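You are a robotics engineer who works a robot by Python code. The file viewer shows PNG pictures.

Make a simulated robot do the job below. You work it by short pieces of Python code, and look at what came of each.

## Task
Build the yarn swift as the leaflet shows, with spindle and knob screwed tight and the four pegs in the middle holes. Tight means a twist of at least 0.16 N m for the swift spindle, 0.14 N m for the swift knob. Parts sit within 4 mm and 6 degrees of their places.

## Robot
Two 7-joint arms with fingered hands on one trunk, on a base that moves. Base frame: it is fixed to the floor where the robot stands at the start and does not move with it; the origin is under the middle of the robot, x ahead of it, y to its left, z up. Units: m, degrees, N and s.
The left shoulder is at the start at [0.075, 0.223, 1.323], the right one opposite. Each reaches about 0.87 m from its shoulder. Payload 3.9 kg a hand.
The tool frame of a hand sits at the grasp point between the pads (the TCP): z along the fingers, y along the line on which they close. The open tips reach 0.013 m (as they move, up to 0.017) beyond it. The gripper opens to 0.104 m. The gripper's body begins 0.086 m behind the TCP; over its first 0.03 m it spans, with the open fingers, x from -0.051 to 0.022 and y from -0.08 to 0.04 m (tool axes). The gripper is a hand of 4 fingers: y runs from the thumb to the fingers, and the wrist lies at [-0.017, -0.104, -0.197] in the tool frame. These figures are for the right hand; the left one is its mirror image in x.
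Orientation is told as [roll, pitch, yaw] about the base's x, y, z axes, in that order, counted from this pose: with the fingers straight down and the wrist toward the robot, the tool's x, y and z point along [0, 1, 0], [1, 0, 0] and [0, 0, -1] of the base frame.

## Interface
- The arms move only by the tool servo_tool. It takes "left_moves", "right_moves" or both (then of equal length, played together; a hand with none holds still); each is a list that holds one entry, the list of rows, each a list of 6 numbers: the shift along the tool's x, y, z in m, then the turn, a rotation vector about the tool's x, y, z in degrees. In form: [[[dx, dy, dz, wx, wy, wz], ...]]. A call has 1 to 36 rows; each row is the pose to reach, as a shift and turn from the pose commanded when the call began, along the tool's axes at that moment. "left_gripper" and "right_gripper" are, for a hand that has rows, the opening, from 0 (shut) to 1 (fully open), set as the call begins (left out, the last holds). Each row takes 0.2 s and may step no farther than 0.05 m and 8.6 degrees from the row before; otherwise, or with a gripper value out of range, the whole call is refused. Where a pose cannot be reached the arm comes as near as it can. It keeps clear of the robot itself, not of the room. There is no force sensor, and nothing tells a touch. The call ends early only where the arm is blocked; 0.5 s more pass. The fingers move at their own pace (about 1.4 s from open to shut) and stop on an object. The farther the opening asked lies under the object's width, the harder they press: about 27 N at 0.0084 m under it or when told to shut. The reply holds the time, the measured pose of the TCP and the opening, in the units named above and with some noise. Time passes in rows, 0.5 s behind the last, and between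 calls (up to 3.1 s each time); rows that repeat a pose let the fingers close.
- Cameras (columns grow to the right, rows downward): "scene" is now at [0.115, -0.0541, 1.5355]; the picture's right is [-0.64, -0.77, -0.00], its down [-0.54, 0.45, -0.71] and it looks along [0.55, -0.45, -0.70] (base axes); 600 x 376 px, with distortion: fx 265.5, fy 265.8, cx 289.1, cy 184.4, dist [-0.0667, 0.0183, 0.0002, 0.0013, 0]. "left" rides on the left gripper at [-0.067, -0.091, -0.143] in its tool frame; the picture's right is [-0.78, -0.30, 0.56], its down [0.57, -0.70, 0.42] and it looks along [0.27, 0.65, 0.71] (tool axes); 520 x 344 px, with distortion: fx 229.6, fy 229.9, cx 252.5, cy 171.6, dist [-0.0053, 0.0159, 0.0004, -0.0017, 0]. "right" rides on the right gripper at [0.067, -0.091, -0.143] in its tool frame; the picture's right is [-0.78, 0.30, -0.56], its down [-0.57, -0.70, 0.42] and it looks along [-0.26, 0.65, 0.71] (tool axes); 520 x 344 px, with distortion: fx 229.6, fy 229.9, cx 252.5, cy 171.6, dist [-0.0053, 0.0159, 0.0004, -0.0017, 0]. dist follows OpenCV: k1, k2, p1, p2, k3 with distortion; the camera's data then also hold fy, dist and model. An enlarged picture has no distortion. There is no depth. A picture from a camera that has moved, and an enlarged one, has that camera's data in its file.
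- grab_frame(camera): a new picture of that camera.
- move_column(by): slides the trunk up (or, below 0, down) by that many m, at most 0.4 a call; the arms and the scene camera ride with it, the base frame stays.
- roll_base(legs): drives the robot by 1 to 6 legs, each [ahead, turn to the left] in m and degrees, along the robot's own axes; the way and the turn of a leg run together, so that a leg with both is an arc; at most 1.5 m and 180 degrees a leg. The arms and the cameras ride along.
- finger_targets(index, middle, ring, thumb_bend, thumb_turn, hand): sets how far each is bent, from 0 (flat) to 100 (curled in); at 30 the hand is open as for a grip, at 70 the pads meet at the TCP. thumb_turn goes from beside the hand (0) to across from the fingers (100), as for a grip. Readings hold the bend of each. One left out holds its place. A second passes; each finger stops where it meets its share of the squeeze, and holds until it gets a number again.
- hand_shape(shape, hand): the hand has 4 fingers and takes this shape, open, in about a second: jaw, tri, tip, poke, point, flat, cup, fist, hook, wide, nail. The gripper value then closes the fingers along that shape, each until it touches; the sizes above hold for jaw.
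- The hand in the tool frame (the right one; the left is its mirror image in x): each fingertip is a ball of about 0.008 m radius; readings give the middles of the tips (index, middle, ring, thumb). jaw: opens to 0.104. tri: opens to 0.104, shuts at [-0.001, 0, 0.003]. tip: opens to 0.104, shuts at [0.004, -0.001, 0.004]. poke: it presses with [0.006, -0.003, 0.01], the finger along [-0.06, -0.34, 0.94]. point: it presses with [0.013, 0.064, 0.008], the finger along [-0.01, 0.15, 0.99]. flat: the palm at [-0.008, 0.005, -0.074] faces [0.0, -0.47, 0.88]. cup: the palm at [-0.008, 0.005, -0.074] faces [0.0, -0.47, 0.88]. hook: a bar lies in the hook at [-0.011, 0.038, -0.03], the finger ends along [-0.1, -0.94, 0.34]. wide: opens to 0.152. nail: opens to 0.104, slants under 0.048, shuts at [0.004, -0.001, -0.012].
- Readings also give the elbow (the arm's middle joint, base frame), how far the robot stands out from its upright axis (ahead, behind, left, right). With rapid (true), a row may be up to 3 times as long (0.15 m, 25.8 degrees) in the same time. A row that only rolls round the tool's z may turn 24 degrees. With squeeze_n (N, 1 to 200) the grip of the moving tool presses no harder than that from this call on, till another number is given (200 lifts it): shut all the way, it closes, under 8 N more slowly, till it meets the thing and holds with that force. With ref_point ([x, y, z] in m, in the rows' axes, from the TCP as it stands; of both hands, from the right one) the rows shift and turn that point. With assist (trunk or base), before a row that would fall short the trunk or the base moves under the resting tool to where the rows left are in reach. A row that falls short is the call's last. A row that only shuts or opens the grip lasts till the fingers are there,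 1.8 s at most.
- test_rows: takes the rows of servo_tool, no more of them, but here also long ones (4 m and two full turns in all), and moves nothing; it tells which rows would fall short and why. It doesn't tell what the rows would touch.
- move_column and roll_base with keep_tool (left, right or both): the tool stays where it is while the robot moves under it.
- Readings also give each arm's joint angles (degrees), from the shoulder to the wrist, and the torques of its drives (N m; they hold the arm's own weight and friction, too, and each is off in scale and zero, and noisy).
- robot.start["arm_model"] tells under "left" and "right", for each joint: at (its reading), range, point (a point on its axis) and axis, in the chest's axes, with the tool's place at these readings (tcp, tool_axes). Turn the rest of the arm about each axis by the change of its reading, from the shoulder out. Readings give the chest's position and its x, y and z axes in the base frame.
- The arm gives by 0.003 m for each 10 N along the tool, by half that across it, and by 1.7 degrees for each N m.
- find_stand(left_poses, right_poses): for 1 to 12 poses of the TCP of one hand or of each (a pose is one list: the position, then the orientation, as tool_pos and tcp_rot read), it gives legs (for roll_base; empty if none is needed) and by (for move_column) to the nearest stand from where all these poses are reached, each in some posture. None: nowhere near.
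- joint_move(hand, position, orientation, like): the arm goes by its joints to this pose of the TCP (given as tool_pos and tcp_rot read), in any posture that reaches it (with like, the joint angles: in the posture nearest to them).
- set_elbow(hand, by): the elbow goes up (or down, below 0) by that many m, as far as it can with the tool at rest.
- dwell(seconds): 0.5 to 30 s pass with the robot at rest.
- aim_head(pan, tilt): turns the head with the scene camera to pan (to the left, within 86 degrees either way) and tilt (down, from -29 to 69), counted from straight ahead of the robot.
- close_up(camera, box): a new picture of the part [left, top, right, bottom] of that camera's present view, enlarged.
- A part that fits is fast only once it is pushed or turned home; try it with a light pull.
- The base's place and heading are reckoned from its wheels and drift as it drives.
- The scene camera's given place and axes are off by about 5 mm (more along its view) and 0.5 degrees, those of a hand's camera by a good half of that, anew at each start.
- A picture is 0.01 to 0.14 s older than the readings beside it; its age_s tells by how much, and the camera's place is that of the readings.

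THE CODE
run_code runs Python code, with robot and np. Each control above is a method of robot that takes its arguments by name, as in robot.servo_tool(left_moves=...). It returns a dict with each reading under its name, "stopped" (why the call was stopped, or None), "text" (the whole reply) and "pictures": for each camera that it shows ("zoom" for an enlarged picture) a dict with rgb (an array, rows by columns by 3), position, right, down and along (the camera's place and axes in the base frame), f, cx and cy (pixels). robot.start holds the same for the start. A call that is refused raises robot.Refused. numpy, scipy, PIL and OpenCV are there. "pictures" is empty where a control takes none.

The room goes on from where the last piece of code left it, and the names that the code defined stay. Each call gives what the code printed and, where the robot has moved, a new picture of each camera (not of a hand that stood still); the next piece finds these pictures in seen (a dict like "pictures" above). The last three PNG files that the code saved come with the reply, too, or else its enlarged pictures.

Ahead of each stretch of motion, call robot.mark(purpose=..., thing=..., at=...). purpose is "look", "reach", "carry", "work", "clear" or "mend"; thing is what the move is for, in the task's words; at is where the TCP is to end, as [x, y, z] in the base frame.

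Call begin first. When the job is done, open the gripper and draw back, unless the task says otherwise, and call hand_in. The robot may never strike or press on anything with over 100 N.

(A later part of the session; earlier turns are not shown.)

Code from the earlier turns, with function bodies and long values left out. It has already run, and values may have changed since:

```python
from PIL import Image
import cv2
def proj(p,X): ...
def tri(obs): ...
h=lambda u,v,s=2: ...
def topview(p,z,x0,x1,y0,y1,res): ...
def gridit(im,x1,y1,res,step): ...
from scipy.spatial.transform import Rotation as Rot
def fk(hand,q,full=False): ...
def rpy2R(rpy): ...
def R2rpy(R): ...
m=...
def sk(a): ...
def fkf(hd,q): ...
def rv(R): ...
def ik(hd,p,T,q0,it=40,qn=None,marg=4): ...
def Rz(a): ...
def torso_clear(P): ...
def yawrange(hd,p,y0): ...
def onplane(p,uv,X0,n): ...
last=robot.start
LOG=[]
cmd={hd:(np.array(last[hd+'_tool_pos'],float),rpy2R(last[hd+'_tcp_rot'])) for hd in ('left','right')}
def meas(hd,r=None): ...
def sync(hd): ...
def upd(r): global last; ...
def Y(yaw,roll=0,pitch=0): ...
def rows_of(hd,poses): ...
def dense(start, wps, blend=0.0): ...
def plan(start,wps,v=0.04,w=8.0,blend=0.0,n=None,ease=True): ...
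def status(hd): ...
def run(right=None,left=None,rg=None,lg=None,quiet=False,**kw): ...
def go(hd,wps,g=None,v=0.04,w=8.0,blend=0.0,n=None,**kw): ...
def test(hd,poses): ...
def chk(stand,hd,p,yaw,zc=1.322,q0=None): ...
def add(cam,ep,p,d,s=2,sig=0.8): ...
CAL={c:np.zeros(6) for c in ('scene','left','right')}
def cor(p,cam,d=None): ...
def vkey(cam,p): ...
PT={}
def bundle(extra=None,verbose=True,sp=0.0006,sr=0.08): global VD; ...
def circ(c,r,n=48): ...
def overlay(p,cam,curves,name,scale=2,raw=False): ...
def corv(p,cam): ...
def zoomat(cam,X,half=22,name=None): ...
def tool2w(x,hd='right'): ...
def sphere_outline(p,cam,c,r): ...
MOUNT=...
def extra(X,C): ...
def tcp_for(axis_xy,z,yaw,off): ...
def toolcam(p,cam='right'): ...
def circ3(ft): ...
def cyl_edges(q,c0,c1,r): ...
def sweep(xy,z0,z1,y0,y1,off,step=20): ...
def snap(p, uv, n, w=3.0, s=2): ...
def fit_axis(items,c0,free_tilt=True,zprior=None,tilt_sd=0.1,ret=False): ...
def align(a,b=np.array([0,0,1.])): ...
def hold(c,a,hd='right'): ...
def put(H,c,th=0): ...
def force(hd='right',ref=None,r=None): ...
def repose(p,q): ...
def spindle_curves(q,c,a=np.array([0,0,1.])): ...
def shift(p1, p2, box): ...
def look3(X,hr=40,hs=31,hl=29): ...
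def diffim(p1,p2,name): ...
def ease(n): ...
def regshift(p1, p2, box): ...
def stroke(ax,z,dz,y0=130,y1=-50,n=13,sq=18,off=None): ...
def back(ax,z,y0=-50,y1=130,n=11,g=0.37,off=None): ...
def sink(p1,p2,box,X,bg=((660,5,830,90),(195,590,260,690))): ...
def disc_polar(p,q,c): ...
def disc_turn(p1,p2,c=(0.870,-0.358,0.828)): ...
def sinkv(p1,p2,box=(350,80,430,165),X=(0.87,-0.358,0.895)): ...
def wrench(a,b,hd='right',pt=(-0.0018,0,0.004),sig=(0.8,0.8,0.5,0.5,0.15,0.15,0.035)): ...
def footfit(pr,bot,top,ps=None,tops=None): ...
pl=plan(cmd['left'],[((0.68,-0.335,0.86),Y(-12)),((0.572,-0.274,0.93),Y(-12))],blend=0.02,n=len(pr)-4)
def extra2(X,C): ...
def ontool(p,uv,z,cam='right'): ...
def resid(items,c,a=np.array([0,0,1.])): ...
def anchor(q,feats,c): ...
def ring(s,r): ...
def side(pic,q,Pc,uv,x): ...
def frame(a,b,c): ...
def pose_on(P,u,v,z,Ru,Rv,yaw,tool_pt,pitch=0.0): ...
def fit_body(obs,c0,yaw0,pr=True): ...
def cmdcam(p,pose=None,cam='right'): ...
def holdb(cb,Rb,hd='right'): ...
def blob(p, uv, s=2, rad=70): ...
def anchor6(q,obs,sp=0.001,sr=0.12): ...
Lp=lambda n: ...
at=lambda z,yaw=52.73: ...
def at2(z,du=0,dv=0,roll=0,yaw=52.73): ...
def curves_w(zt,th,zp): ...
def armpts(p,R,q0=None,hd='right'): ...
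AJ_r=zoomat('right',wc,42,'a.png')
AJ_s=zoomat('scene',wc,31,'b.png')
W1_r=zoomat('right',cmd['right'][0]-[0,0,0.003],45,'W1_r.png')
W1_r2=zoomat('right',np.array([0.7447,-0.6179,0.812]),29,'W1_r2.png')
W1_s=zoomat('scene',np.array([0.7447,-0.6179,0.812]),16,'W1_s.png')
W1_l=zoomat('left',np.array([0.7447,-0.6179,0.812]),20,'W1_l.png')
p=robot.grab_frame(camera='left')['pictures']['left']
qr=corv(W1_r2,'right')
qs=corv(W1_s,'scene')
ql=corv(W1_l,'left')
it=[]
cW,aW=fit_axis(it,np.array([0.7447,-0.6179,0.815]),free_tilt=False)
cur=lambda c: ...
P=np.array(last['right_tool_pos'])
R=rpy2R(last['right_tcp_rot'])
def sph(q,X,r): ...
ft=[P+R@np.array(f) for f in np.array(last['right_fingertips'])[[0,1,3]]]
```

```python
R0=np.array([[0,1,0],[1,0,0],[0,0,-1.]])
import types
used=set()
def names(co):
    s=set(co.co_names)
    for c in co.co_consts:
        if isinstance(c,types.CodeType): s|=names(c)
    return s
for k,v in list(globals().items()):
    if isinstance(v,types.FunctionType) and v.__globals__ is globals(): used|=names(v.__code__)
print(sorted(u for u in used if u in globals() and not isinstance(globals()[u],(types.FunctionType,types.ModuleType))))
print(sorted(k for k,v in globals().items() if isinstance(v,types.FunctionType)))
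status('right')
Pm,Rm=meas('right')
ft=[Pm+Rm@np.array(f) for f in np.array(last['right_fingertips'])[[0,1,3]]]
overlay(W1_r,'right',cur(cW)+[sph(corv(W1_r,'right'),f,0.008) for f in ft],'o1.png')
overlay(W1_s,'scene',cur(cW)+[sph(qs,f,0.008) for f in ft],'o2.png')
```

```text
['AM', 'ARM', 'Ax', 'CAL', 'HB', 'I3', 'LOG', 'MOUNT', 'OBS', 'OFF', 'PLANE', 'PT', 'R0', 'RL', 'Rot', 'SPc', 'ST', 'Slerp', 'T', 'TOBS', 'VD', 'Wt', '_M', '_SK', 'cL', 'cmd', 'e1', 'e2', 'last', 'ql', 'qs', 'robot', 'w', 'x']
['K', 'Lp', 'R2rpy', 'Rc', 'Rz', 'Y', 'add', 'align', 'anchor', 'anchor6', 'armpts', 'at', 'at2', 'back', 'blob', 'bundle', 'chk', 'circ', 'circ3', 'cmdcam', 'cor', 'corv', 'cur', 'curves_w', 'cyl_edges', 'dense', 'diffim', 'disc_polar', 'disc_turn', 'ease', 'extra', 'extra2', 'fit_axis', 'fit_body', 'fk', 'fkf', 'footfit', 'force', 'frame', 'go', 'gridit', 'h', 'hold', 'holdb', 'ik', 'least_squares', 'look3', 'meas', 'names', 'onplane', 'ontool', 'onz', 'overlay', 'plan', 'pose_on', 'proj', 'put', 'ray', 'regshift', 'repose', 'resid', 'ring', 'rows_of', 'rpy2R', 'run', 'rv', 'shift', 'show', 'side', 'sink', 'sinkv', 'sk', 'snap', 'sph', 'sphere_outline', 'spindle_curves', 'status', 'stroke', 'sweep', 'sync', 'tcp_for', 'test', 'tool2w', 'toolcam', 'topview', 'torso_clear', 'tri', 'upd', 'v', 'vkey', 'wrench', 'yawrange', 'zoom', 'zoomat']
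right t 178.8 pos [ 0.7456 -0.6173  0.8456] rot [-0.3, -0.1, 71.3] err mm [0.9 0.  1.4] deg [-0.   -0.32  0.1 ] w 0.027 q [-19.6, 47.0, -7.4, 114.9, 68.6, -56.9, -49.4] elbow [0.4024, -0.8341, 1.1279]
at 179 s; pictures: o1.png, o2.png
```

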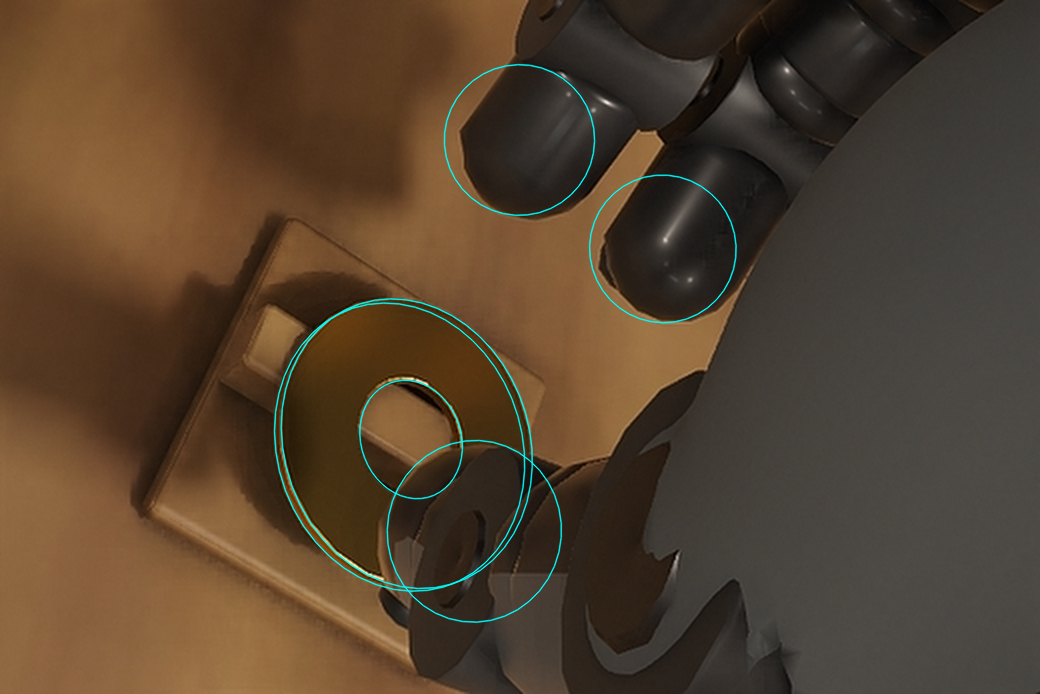

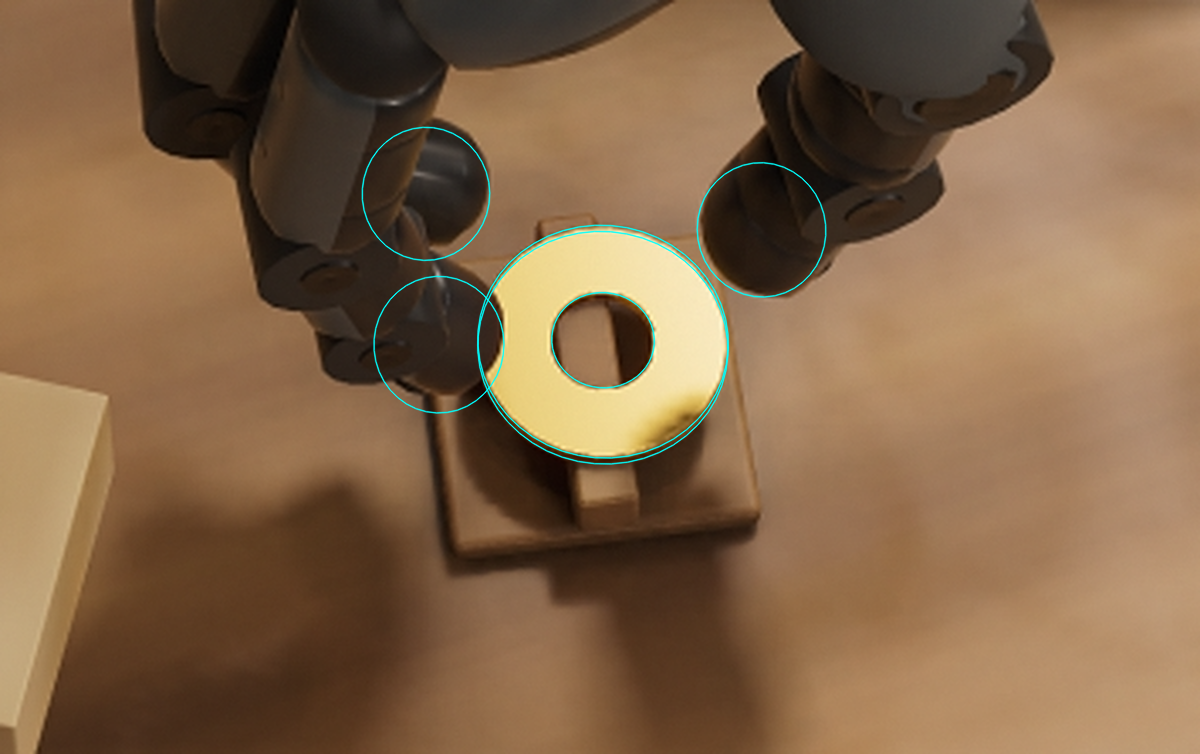

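```python
for L in LOG[-8:]: print(L['time_s'],L.get('right_grip_width'),L.get('right_bend'),L.get('right_fingertips'),L.get('right_tool_pos'))
q1=corv(AJ_r,'right');q2=corv(AJ_s,'scene')
it=[]
for uv in [(410,228),(440,200),(470,186),(385,275),(382,330),(392,395),(420,440),(660,310),(667,350),(595,450),(590,205)]: it.append((q1,h(*uv),'c',0.016,0))
for uv in [(525,275),(480,300),(473,345),(500,400),(545,416),(580,395),(592,345),(570,292)]: it.append((q1,h(*uv),'c',0.00655,0))
for uv in [(600,307),(640,320),(645,405),(605,424),(565,410),(565,316)]: it.append((q2,h(*uv),'c',0.016,0))
it.append((q2,h(600,365),'p',0,0))
cG,aG=fit_axis(it,cW,free_tilt=True,tilt_sd=1)
Pg=np.array([0.7447,-0.6179,0.8191]);Rg=rpy2R([-0.2,-0.2,71.3])
print('in tool',Rg.T@(cG-Pg),np.degrees(Rg.T@aG))
fg=[Pg+Rg@np.array(f) for f in [[0.0075,0.0192,0.0041],[-0.0111,0.0202,0.0045],[-0.0004,-0.0225,0.0026]]]
Al=align(aG).T
curs=[cG+(circ([0,0,0],r_)@Al.T) for r_ in (0.016,0.00655)]
overlay(AJ_r,'right',curs+[sph(q1,f,0.008) for f in fg],'o1.png')
overlay(AJ_s,'scene',curs+[sph(q2,f,0.008) for f in fg],'o2.png')
for f in fg:
    d=f-(cG-aG*0.0008); hz=d@aG; rr=np.linalg.norm(d-hz*aG); print('tip height over washer',round(hz*1000,1),'radial',round(rr*1000,1),'gap',round((np.hypot(max(abs(hz)-0.0008,0),rr-0.016)-0.008)*1000,1))
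```

```text
169.3 0.0301 [57.0, 58.0, 58.0, 60.0, 100.0] [[0.0088, 0.025, 0.0043], [-0.0109, 0.024, 0.004], [-0.0304, 0.0227, 0.0007], [0.0009, -0.0261, 0.0031]] [0.8846, -0.3822, 0.8869]
170.6 0.0582 [48.0, 47.0, 48.0, 48.0, 99.0] [[0.0107, 0.0371, 0.0039], [-0.0112, 0.037, 0.0041], [-0.033, 0.0367, 0.0], [0.0002, -0.0396, 0.0034]] [0.8849, -0.381, 0.8865]
171.5 0.0591 [48.0, 47.0, 48.0, 47.0, 99.0] [[0.0107, 0.0371, 0.0039], [-0.0112, 0.037, 0.0041], [-0.033, 0.0376, 0.0], [0.0002, -0.0396, 0.0034]] [0.8856, -0.3835, 0.9474]
172.4 0.0952 [32.0, 31.0, 92.0, 36.0, 98.0] [[0.0119, 0.0566, 0.0039], [-0.011, 0.0588, 0.0039], [-0.0304, -0.0076, -0.0492], [0.0004, -0.0606, 0.0006]] [0.8855, -0.3833, 0.9472]
175.2 0.0435 [53.0, 53.0, 95.0, 53.0, 100.0] [[0.0087, 0.0302, 0.0042], [-0.011, 0.0291, 0.004], [-0.0307, -0.0072, -0.0545], [-0.0003, -0.0297, 0.0027]] [0.7441, -0.6164, 0.8589]
176.3 0.0435 [53.0, 53.0, 95.0, 53.0, 100.0] [[0.0087, 0.0302, 0.0042], [-0.011, 0.0291, 0.004], [-0.0307, -0.0072, -0.0545], [-0.0003, -0.0297, 0.0027]] [0.7455, -0.6173, 0.8183]
177.6 0.0266 [62.0, 61.0, 97.0, 59.0, 100.0] [[0.0075, 0.0192, 0.0041], [-0.0111, 0.0202, 0.0045], [-0.0305, -0.0073, -0.056], [-0.0004, -0.0225, 0.0026]] [0.7447, -0.6179, 0.8191]
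178.8 0.027 [60.0, 60.0, 95.0, 59.0, 100.0] [[0.0094, 0.0209, 0.0042], [-0.0111, 0.0202, 0.0045], [-0.0298, -0.0072, -0.054], [-0.0002, -0.0206, 0.0022]] [0.7456, -0.6173, 0.8456]
axis pt [ 0.7462 -0.6175  0.8171] +- [0.39 0.28 0.61] tilt deg [ 0.42 -4.54] +- [0.9  1.25] res [  0.4  -0.7  -1.6   1.9   0.1   0.6  -2.2  -0.5  -1.2 -24.5   0.3  -0.3   0.8   0.3   0.3  -0.    0.3   0.8   2.    1.1   1.3  -3.   -1.5  -2.
   0.6  -1.1  -0.   -0.5   0.   -0.1]
in tool [-0.0013  0.0008  0.002 ] [ -2.0466  -3.9541 -57.1225]
tip height over washer -2.8 radial 20.2 gap -3.4
tip height over washer -2.6 radial 21.6 gap -2.1
tip height over washer 1.8 radial 23.3 gap -0.6
at 179 s; pictures: o1.png, o2.png
```

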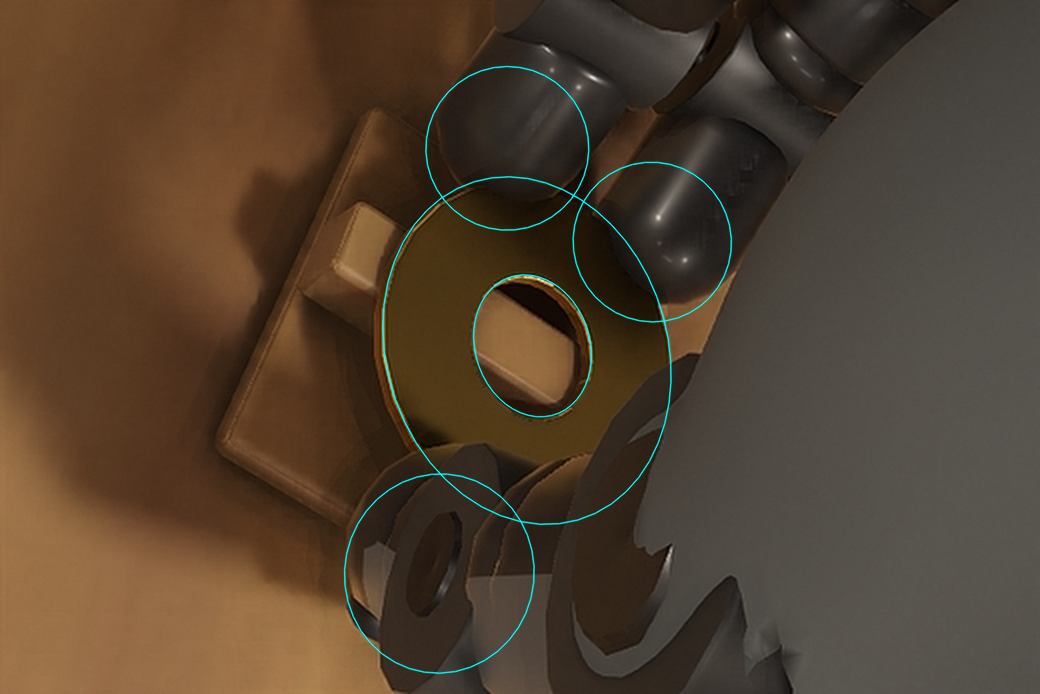

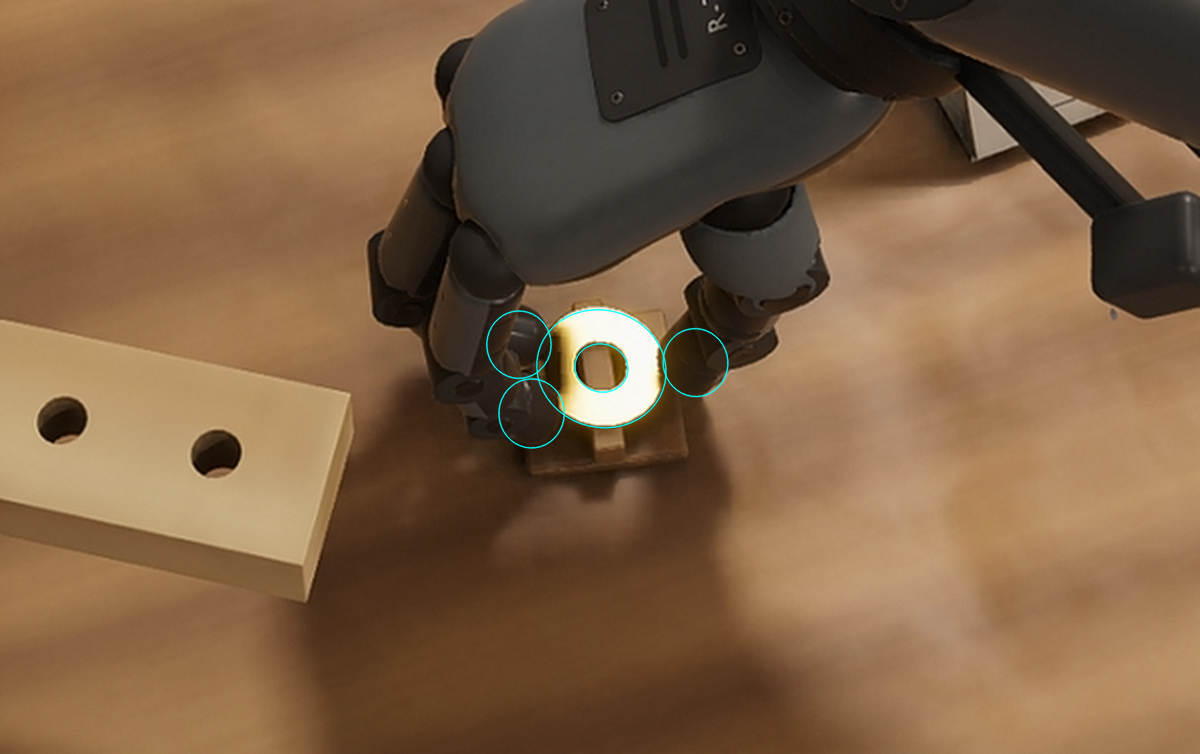

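```python
def tsph(q,X,r):
    d=X-q['position'];d/=np.linalg.norm(d);u=np.cross(d,[0,0,1]);u/=np.linalg.norm(u);v_=np.cross(d,u);a=np.linspace(0,2*np.pi,40)
    return X+r*(np.outer(np.cos(a),u)+np.outer(np.sin(a),v_))
t1=toolcam(AJ_r);t2=toolcam(W1_r)
overlay(t1,'right',[tsph(t1,np.array(f),0.008) for f in [[0.0075,0.0192,0.0041],[-0.0111,0.0202,0.0045],[-0.0004,-0.0225,0.0026]]],'o1.png',raw=True)
overlay(t2,'right',[tsph(t2,np.array(f),0.008) for f in np.array(last['right_fingertips'])[[0,1,3]]],'o2.png',raw=True)
print(AJ_r['position'],Pg+Rg@MOUNT['right'][0],AJ_r['f'],AJ_r['cx'],AJ_r['cy'],W1_r['f'],W1_r['cx'],W1_r['cy'])
print(AJ_r['along'],Rg@MOUNT['right'][1][2], W1_r['along'],Rm@MOUNT['right'][1][2])
```

```text
[ 0.653  -0.6818  0.9619] [ 0.6514 -0.6829  0.9615] 939.4 262.2 -20.0 877.7 270.1 1.3
[ 0.4603  0.5321 -0.7106] [ 0.4628  0.5308 -0.7099] [ 0.4628  0.529  -0.7112] [ 0.4636  0.5292 -0.7106]
at 179 s; pictures: o1.png, o2.png
```

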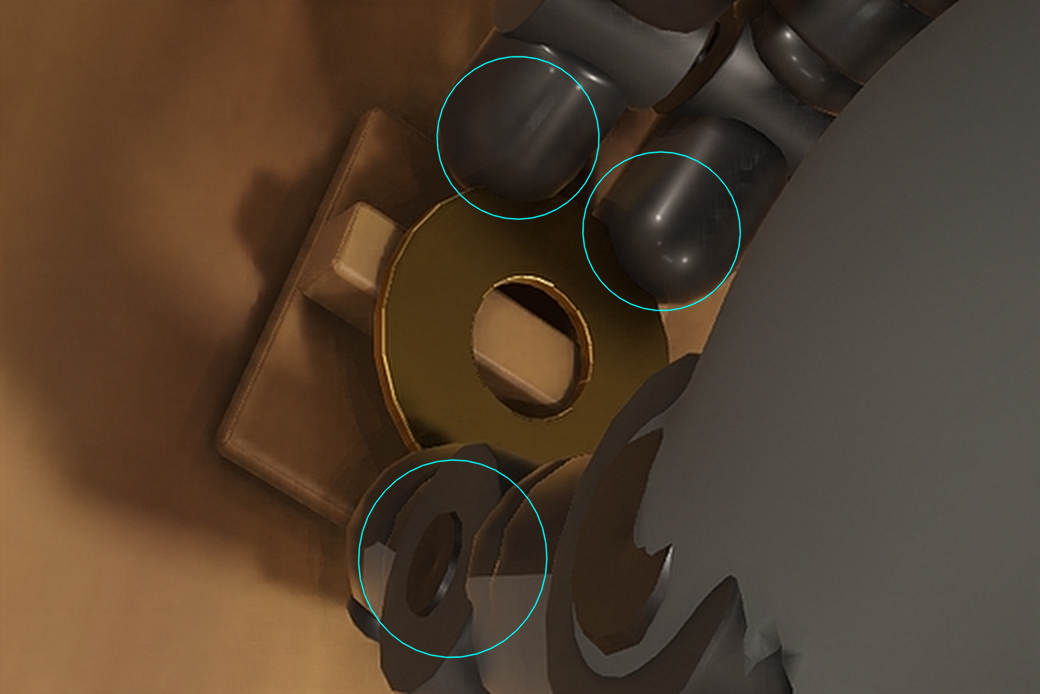

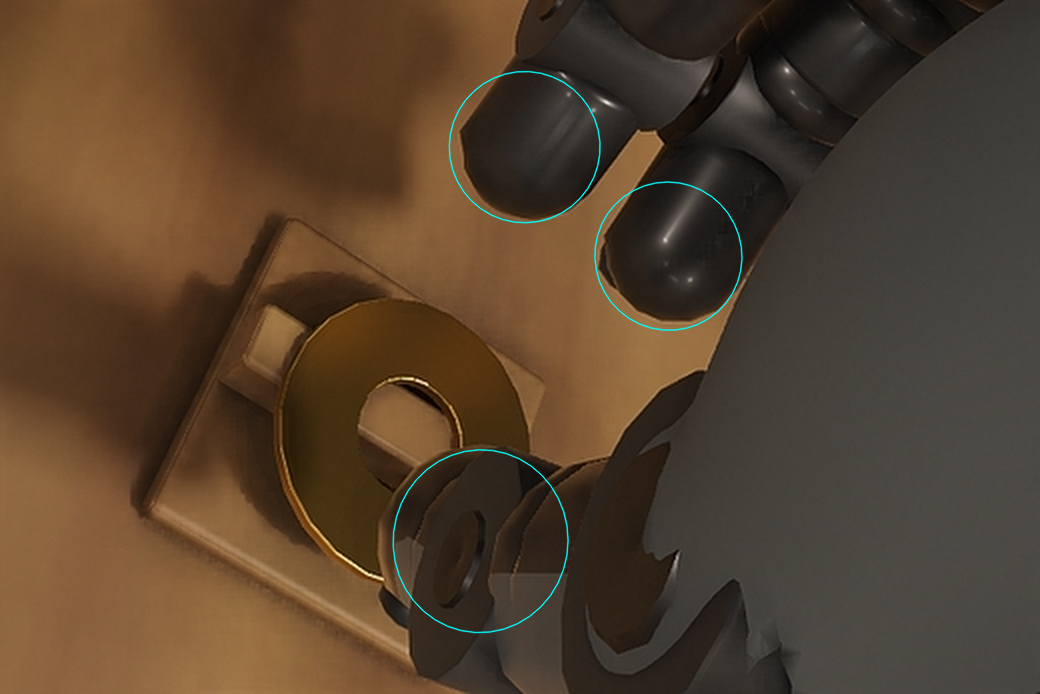

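```python
c1,e_=tri([(qr,h(390,30)),(qs,h(457,545)),(ql,h(386,250))]);print('plate corner finger side near',c1,e_)
c2,e_=tri([(qr,h(168,470)),(qs,h(757,510))]);print('plate corner thumb side near',c2,e_)
c3,e_=tri([(qr,h(778,280)),(ql,h(130,112))]);print('plate corner finger side far',c3,e_)
c4,e_=tri([(qr,h(357,162)),(qs,h(580,499)),(ql,h(574,30))]);print('rib top corner',c4,e_)
c5,e_=tri([(qr,h(316,243)),(qs,h(637,495))]);print('rib top corner2',c5,e_)
Rw=Y(71.2)
for n_,c_ in (('c1',c1),('c2',c2),('c3',c3),('c4',c4),('c5',c5)): print(n_,np.round(Rw.T@(c_-cW)*1000,1))
print('bottom corner z', tri([(ql,h(383,285)),(qs,h(460,558))]))
for L in LOG:
    if L.get('right_shape')=='tri' and 'right_fingertips' in L: 
        f=np.array(L['right_fingertips']); print(L['time_s'],L['right_grip_width'],np.round(f[[0,1,3]]*1000,1).tolist()) if 0.02<L['right_grip_width']<0.046 else None
```

```text
plate corner finger side near [ 0.7352 -0.5931  0.8053] [0.5, 0.2, 0.7]
plate corner thumb side near [ 0.7226 -0.6294  0.8052] [0.3, 0.3]
plate corner finger side far [ 0.7718 -0.6048  0.805 ] [0.4, 0.4]
rib top corner [ 0.7302 -0.6078  0.8133] [0.4, 0.1, 0.3]
rib top corner2 [ 0.7275 -0.6145  0.8134] [0.1, 0.1]
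c1 [20.3 21.1  9.7]
c2 [ 20.5 -17.3   9.9]
c3 [-18.2  21.8  10.1]
c4 [20.2  5.5  1.7]
c5 [20.6 -1.7  1.6]
bottom corner z (array([ 0.7351, -0.5928,  0.8027]), [0.8, 0.8])
16.1 0.0415 [[8.7, 29.9, 4.8], [-11.2, 29.8, 3.2], [0.1, -30.6, 3.3]]
32.0 0.0378 [[9.0, 27.4, 3.8], [-10.6, 26.9, 3.3], [0.2, -27.7, 3.5]]
32.5 0.0378 [[9.0, 27.4, 3.8], [-10.6, 26.9, 3.3], [0.2, -27.7, 3.5]]
40.7 0.0371 [[9.4, 27.1, 5.0], [-11.2, 28.2, 4.3], [0.4, -28.0, 3.0]]
49.0 0.0375 [[8.3, 27.7, 3.6], [-11.8, 27.1, 3.9], [-0.6, -28.9, 2.8]]
57.3 0.0392 [[8.2, 27.6, 3.9], [-10.5, 27.2, 4.0], [1.3, -27.9, 3.4]]
65.5 0.0394 [[8.8, 26.7, 4.3], [-10.6, 27.0, 4.2], [0.1, -27.8, 3.1]]
73.6 0.0404 [[8.6, 26.8, 3.4], [-10.8, 28.6, 2.4], [0.2, -28.3, 2.9]]
81.8 0.0394 [[9.0, 27.1, 3.6], [-10.6, 26.7, 3.1], [-0.3, -28.1, 2.6]]
89.8 0.04 [[9.1, 27.1, 3.8], [-10.7, 26.9, 4.0], [0.8, -28.2, 2.1]]
106.1 0.0207 [[8.2, 16.9, 3.5], [-11.0, 16.2, 3.4], [0.1, -18.5, 2.1]]
122.0 0.0319 [[9.6, 21.6, 3.7], [-11.2, 22.9, 3.6], [-0.2, -25.4, 3.5]]
125.1 0.0298 [[9.6, 21.6, 3.7], [-11.2, 22.9, 3.6], [-0.1, -26.2, 2.5]]
127.1 0.0297 [[9.6, 21.6, 3.7], [-11.2, 22.9, 3.6], [-0.1, -26.2, 2.5]]
128.5 0.0297 [[9.6, 21.6, 3.7], [-11.2, 22.9, 3.6], [-0.1, -26.2, 2.5]]
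175.2 0.0435 [[8.7, 30.2, 4.2], [-11.0, 29.1, 4.0], [-0.3, -29.7, 2.7]]
176.3 0.0435 [[8.7, 30.2, 4.2], [-11.0, 29.1, 4.0], [-0.3, -29.7, 2.7]]
177.6 0.0266 [[7.5, 19.2, 4.1], [-11.1, 20.2, 4.5], [-0.4, -22.5, 2.6]]
178.8 0.027 [[9.4, 20.9, 4.2], [-11.1, 20.2, 4.5], [-0.2, -20.6, 2.2]]
at 179 s; pictures: none, as the robot has not moved
```

```python
Rw=Y(71.2)
Rt=Rw@Rot.from_euler('x',-2.5,degrees=True).as_matrix()
cT=cW+Rw@np.array([0,0.0012,0])      # where the washer's centre should end (a little toward the rib's middle)
pT=np.array([cT[0],cT[1],0])-Rw@np.array([-0.0012,0.0,0])-np.array([0.0007,-0.0002,0]); pT[2]=0.8160
print(pT)
robot.mark(purpose='mend',thing='washer',at=[float(x) for x in pT])
pc,Rc0=cmd['right']
ps=[(pc*0.5+0.5*np.r_[pT[:2],0.840],Rt),(np.r_[pT[:2],0.834],Rt),(np.r_[pT[:2],0.825],Rt),(np.r_[pT[:2],0.819],Rt),(pT,Rt)]
r=run(right=ps,rg=0.39)
print(r['right_fingertips'])
W2_r=zoomat('right',cW,42,'W2_r.png');W2_s=zoomat('scene',cW,18,'W2_s.png');W2_l=zoomat('left',cW,20,'W2_l.png')
```

```text
[ 0.7461 -0.6178  0.816 ]
right t 180.1 pos [ 0.7464 -0.6175  0.8159] rot [0.1, -2.3, 70.8] err mm [ 0.3  0.3 -0.1] deg [-0.16  0.16 -0.4 ] w 0.0403 q [-18.4, 44.6, -8.7, 109.1, 71.2, -54.1, -55.0] elbow [0.4051, -0.8231, 1.1171]
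[[0.0082, 0.0277, 0.0039], [-0.0113, 0.028, 0.0034], [-0.0298, -0.0072, -0.054], [-0.0003, -0.0284, 0.0023]]
at 180 s; pictures: scene, right, W2_r.png, W2_s.png, W2_l.png
```

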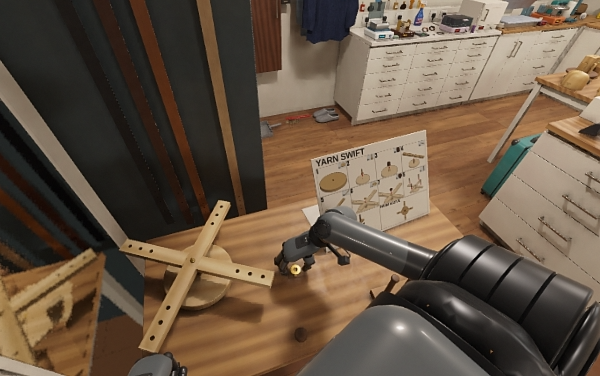

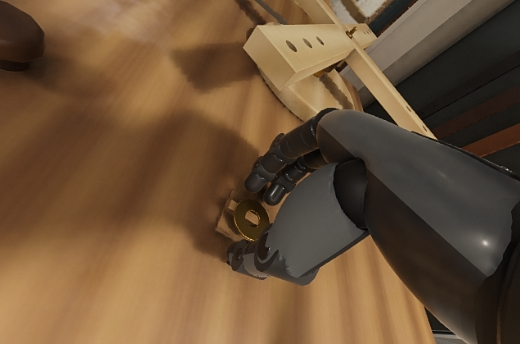

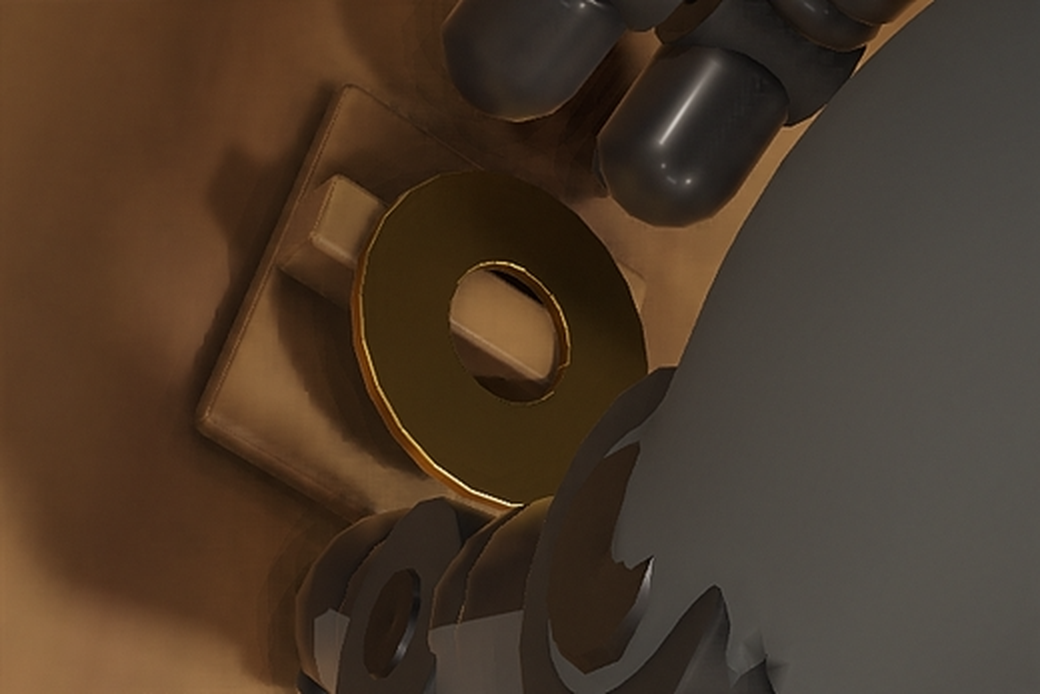

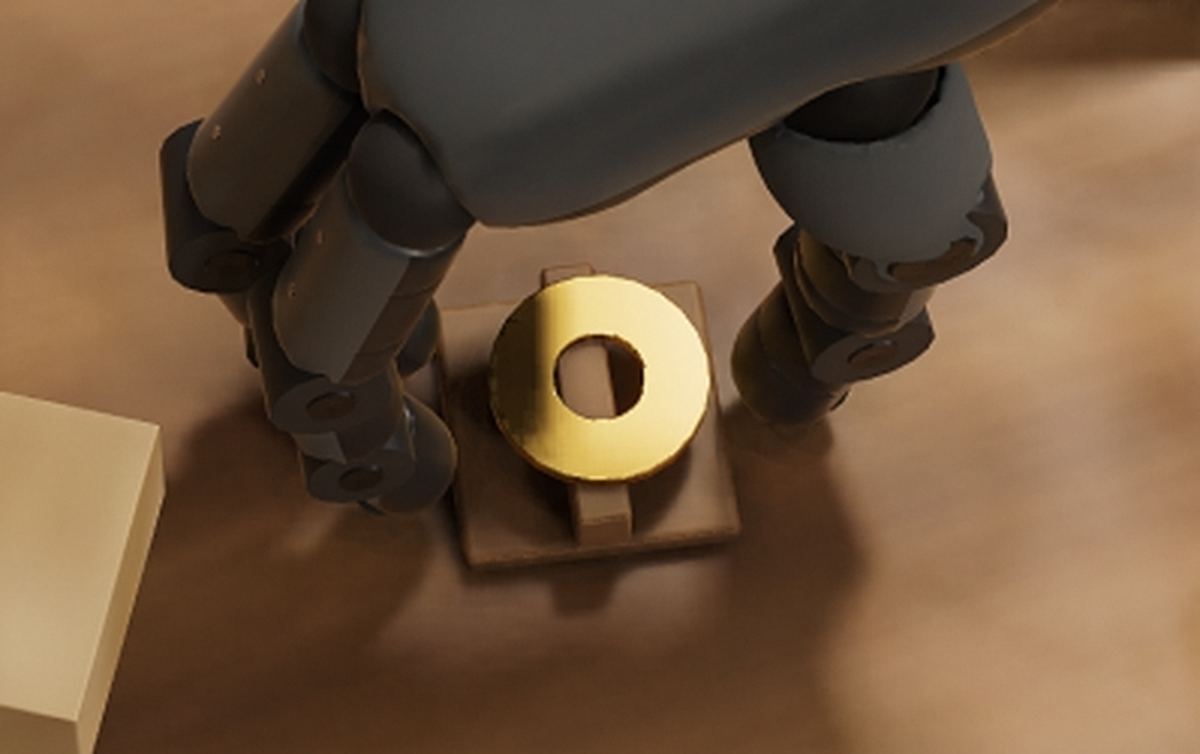

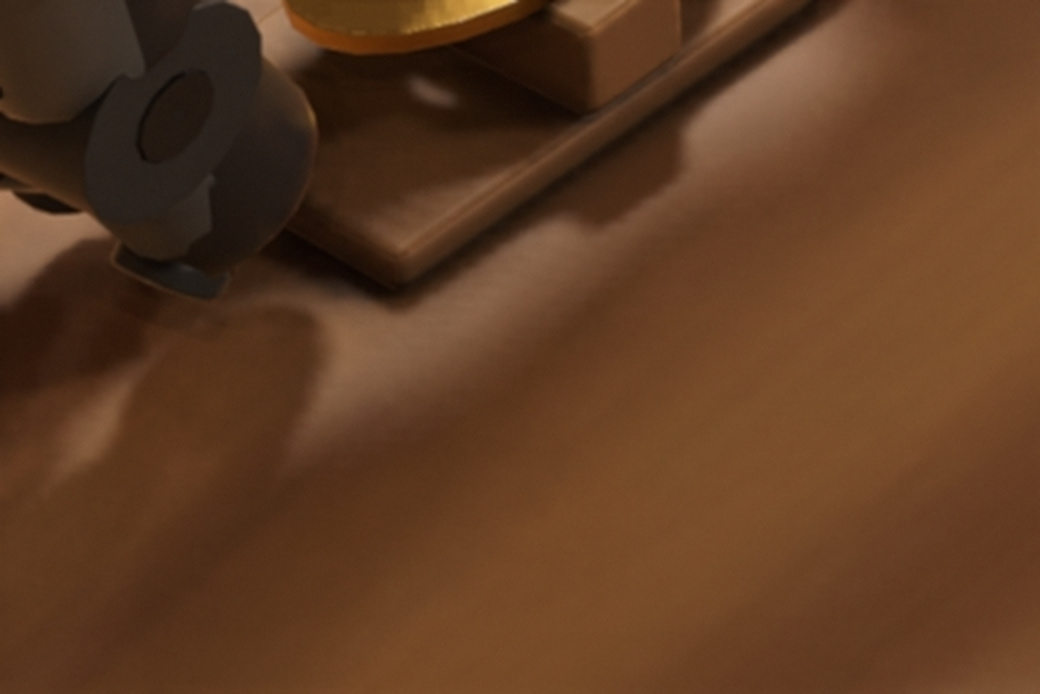

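```python
Pm,Rm=meas('right')
ft=[Pm+Rm@np.array(f) for f in np.array(last['right_fingertips'])[[0,1,3]]]
print(ft)
overlay(W2_l,'left',cur(cW)+[sph(corv(W2_l,'left'),f,0.008) for f in ft[:2]]+[ft[0]],'o1.png')
overlay(W2_s,'scene',cur(cW)+[sph(corv(W2_s,'scene'),f,0.008) for f in ft],'o2.png')
```

```text
[array([ 0.7478, -0.5885,  0.8131]), array([ 0.7663, -0.5947,  0.8136]), array([ 0.7374, -0.6443,  0.8125])]
at 180 s; pictures: o1.png, o2.png
```

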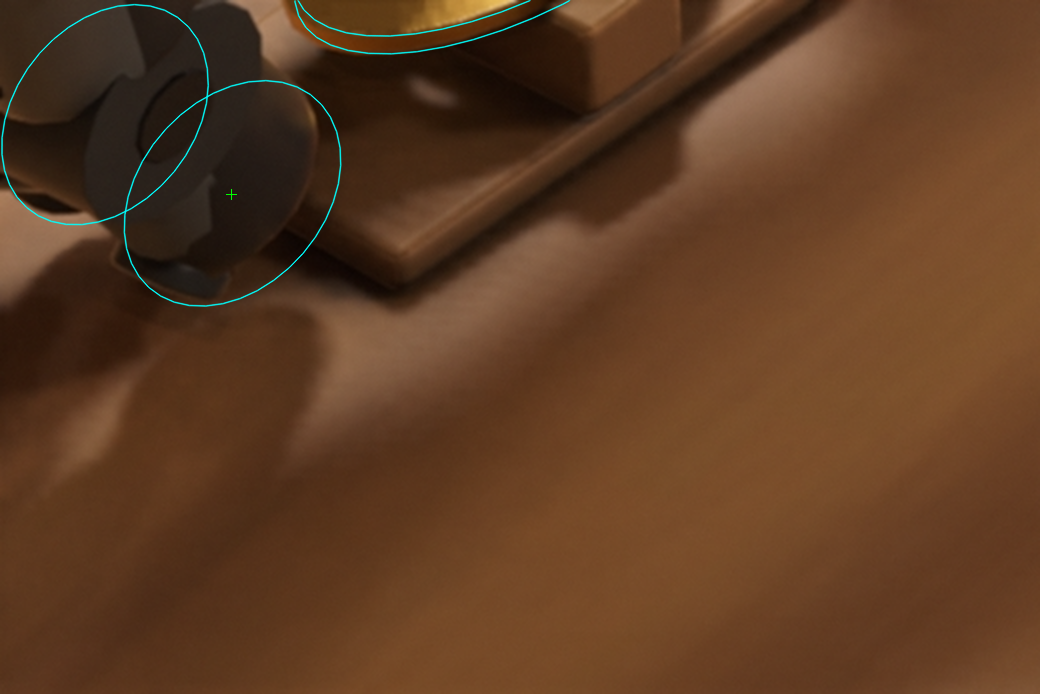

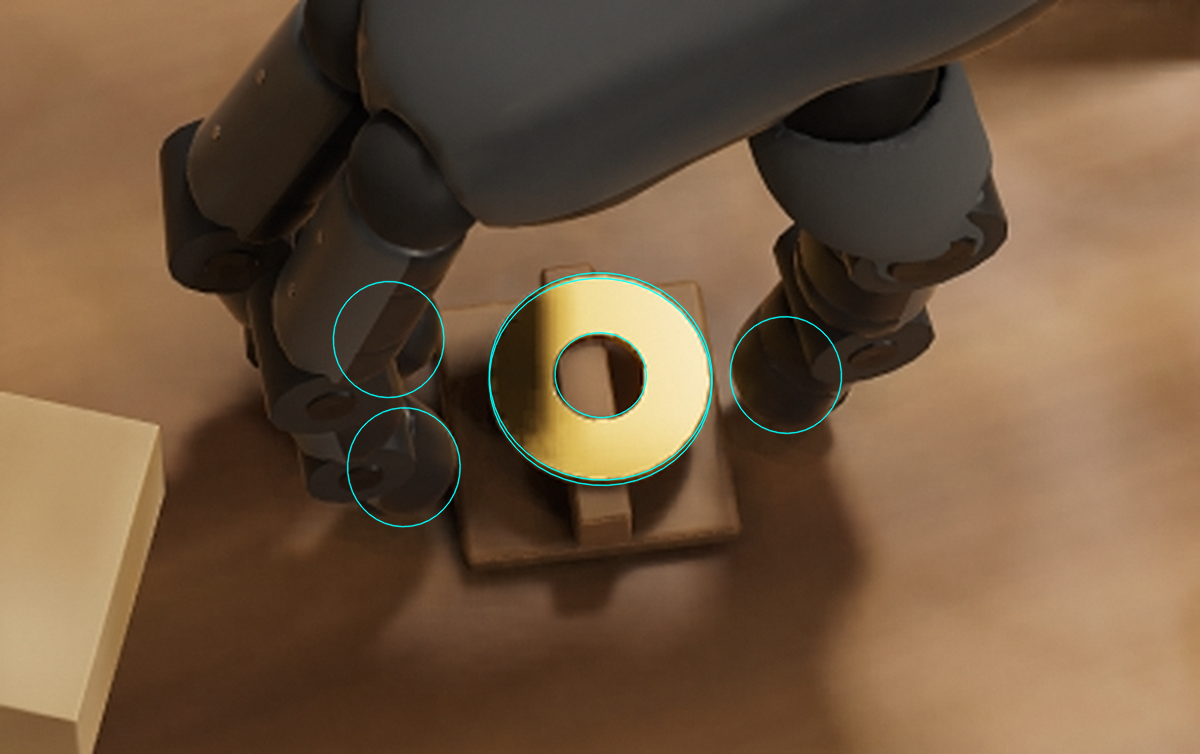

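```python
W2_s2=zoomat('scene',cW+np.array([0.003,0.01,-0.002]),10,'W2_s2.png')
W2_l2=zoomat('left',ft[0],11,'W2_l2.png')
W2_r2=zoomat('right',(ft[0]+ft[1])/2,20,'W2_r2.png')
```

```text
at 180 s; pictures: W2_s2.png, W2_l2.png, W2_r2.png
```

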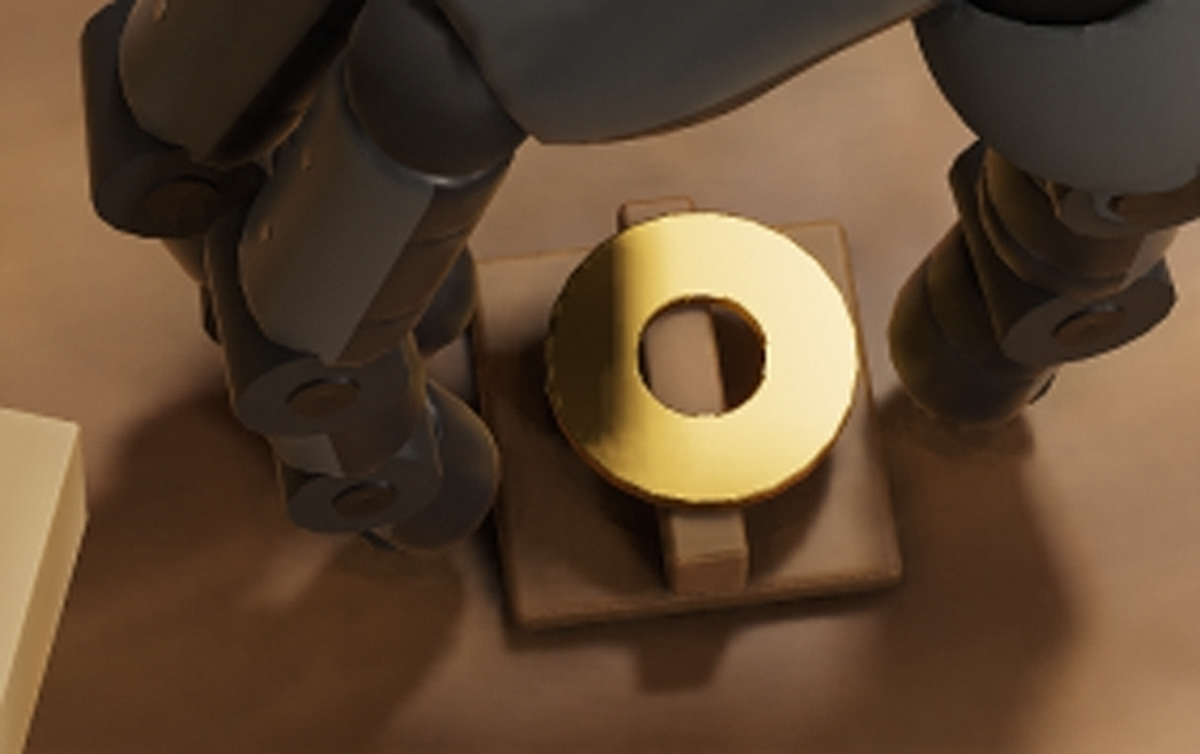

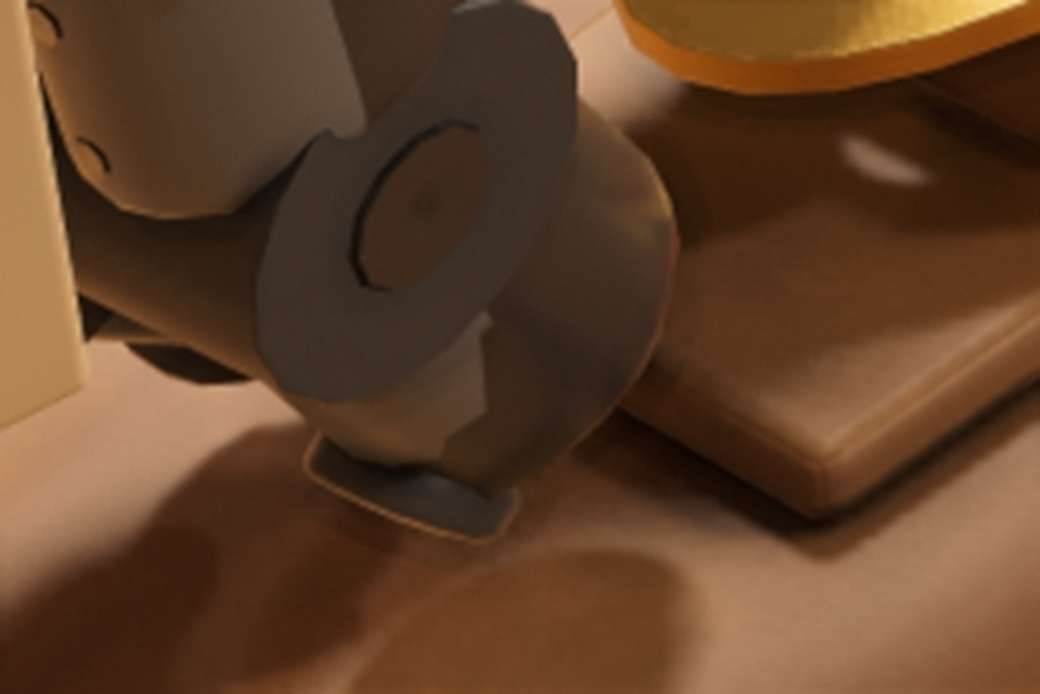

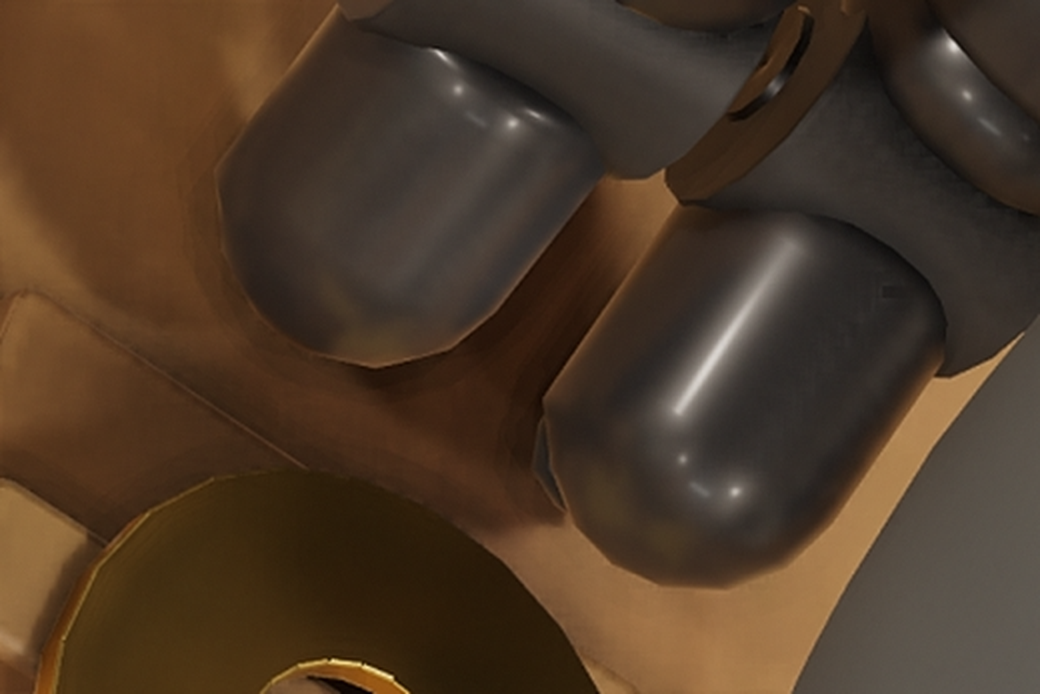

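```python
from matplotlib.path import Path as _P
def inside(q,poly,X):
    u=(proj(q,X)+0.5)*2-0.5; return _P(poly).contains_points(u)
gx=np.arange(-0.012,0.012,0.0003);G=np.stack(np.meshgrid(gx,gx,gx,indexing='ij'),-1).reshape(-1,3)
Xg=ft[0]+G@np.diag([1,1,1])@Y(70.8).T*np.array([1,1,1])
Xg=ft[0]+G@Y(70.8).T
pl=[(300,0),(577,92),(650,160),(678,235),(660,335),(620,405),(540,475),(515,490),(440,480),(320,430),(200,300)]
psn=[(380,330),(430,378),(465,400),(490,432),(499,465),(492,510),(470,538),(435,552),(395,545),(300,500),(300,400)]
prr=[(335,5),(217,172),(225,250),(262,318),(310,352),(375,367),(450,348),(490,316),(600,175),(640,50),(500,-100)]
m=inside(corv(W2_l2,'left'),pl,Xg)&inside(corv(W2_s2,'scene'),psn,Xg)&inside(corv(W2_r2,'right'),prr,Xg)
dirv=np.array([-0.4,-0.917,0])
for zz in np.arange(-0.006,0.009,0.0009):
    k=m&(np.abs(G[:,2]-zz)<0.00016)
    if k.any(): print('height over reading centre mm',round(-zz*1000,1),'z',round(ft[0][2]-zz,4),'reach toward washer',round((G[k]@dirv).max()*1000,1),'reach -y',round((-G[k][:,1]).max()*1000,1),'x range',np.round(G[k][:,0].min()*1000,1),np.round(G[k][:,0].max()*1000,1))
```

```text
Traceback (most recent call last):
  File "code100", line 1, in <module>
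    from matplotlib.path import Path as _P
ModuleNotFoundError: No module named 'matplotlib'
at 180 s; pictures: none, as the robot has not moved
```

```python
def inside(q,poly,X):
    u=np.round((proj(q,X)+0.5)*2-0.5).astype(int)+300; M_=np.zeros((1500,1900),np.uint8); cv2.fillPoly(M_,[np.array(poly,np.int32)+300],1)
    return M_[np.clip(u[:,1],0,1499),np.clip(u[:,0],0,1899)]>0
gx=np.arange(-0.012,0.012,0.0003);G=np.stack(np.meshgrid(gx,gx,gx,indexing='ij'),-1).reshape(-1,3)
Xg=ft[0]+G@Y(70.8).T
pl=[(300,0),(577,92),(650,160),(678,235),(660,335),(620,405),(540,475),(515,490),(440,480),(320,430),(200,300)]
psn=[(380,330),(430,378),(465,400),(490,432),(499,465),(492,510),(470,538),(435,552),(395,545),(300,500),(300,400)]
prr=[(335,5),(217,172),(225,250),(262,318),(310,352),(375,367),(450,348),(490,316),(600,175),(640,50),(500,-100)]
m_=inside(corv(W2_l2,'left'),pl,Xg)&inside(corv(W2_s2,'scene'),psn,Xg)&inside(corv(W2_r2,'right'),prr,Xg)
dirv=np.array([-0.4,-0.917,0])
for zz in np.arange(-0.009,0.009,0.0009):
    k_=m_&(np.abs(G[:,2]-zz)<0.00016)
    if k_.any(): print('height over reading centre mm',round(-zz*1000,1),'z',round(ft[0][2]-zz,4),'reach toward washer',round((G[k_]@dirv).max()*1000,1),'reach -y',round((-G[k_][:,1]).max()*1000,1),'x range',np.round(G[k_][:,0].min()*1000,1),np.round(G[k_][:,0].max()*1000,1))
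```

```text
height over reading centre mm 9.0 z 0.8221 reach toward washer 5.3 reach -y 4.2 x range -6.6 9.9
height over reading centre mm 8.1 z 0.8212 reach toward washer 6.0 reach -y 4.8 x range -6.9 9.9
height over reading centre mm 7.2 z 0.8203 reach toward washer 6.4 reach -y 5.4 x range -7.5 9.6
height over reading centre mm 6.3 z 0.8194 reach toward washer 6.7 reach -y 5.7 x range -7.8 9.3
height over reading centre mm 5.4 z 0.8185 reach toward washer 7.0 reach -y 6.3 x range -8.4 9.3
height over reading centre mm 4.5 z 0.8176 reach toward washer 7.3 reach -y 6.6 x range -8.7 9.0
height over reading centre mm 3.6 z 0.8167 reach toward washer 7.5 reach -y 7.2 x range -8.7 8.7
height over reading centre mm 2.7 z 0.8158 reach toward washer 7.7 reach -y 7.2 x range -9.0 8.4
height over reading centre mm 1.8 z 0.8149 reach toward washer 7.6 reach -y 7.2 x range -9.0 8.1
height over reading centre mm 0.9 z 0.814 reach toward washer 7.2 reach -y 7.5 x range -9.0 7.8
height over reading centre mm 0.0 z 0.8131 reach toward washer 6.7 reach -y 7.2 x range -9.3 7.2
height over reading centre mm -0.9 z 0.8122 reach toward washer 6.2 reach -y 6.6 x range -9.3 6.9
height over reading centre mm -1.8 z 0.8113 reach toward washer 5.7 reach -y 6.0 x range -9.3 6.0
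height over reading centre mm -2.7 z 0.8104 reach toward washer 5.1 reach -y 5.1 x range -9.6 5.1
height over reading centre mm -3.6 z 0.8095 reach toward washer 4.6 reach -y 4.5 x range -9.6 4.2
height over reading centre mm -4.5 z 0.8086 reach toward washer 4.1 reach -y 3.6 x range -9.6 3.0
height over reading centre mm -5.4 z 0.8077 reach toward washer 3.6 reach -y 3.0 x range -9.3 1.8
height over reading centre mm -6.3 z 0.8068 reach toward washer 3.0 reach -y 2.1 x range -9.3 0.6
height over reading centre mm -7.2 z 0.8059 reach toward washer 2.5 reach -y 1.5 x range -8.1 -0.6
height over reading centre mm -8.1 z 0.805 reach toward washer 2.0 reach -y 0.9 x range -6.9 -1.8
at 180 s; pictures: none, as the robot has not moved
```

```python
pT2=pT+Rw@np.array([0,0.0013,0]); pT2[2]=0.8141
robot.mark(purpose='reach',thing='washer',at=[float(x) for x in pT2])
r=run(right=[(pT2,Rt)])
r=run(right=[(pT2,Rt)],rg=0.24,squeeze_n=4)
print(r['right_fingertips'],circ3(r['right_fingertips']))
W3_r=zoomat('right',cW,42,'W3_r.png');W3_s=zoomat('scene',cW,14,'W3_s.png');W3_l=zoomat('left',cW,20,'W3_l.png')
```

```text
right t 180.5 pos [ 0.7475 -0.6173  0.8138] rot [0.0, -2.3, 70.8] err mm [ 0.9 -0.7 -0.3] deg [-0.19  0.07 -0.4 ] w 0.0403 q [-18.2, 44.5, -8.9, 108.8, 71.1, -53.9, -55.1] elbow [0.4074, -0.8258, 1.1167]
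right t 181.6 pos [ 0.7473 -0.6171  0.8141] rot [-0.1, -2.3, 70.8] err mm [ 0.7 -0.5  0. ] deg [-0.22 -0.03 -0.4 ] w 0.028 q [-18.2, 44.5, -8.9, 108.9, 71.1, -54.0, -55.1] elbow [0.4066, -0.8251, 1.1174]
[[0.0089, 0.0224, 0.004], [-0.0105, 0.0231, 0.0045], [-0.0297, -0.0071, -0.0578], [0.0002, -0.021, 0.0026]] (array([-0.0016,  0.0019]), np.float64(0.022989924398980528))
at 182 s; pictures: scene, right, W3_r.png, W3_s.png, W3_l.png
```

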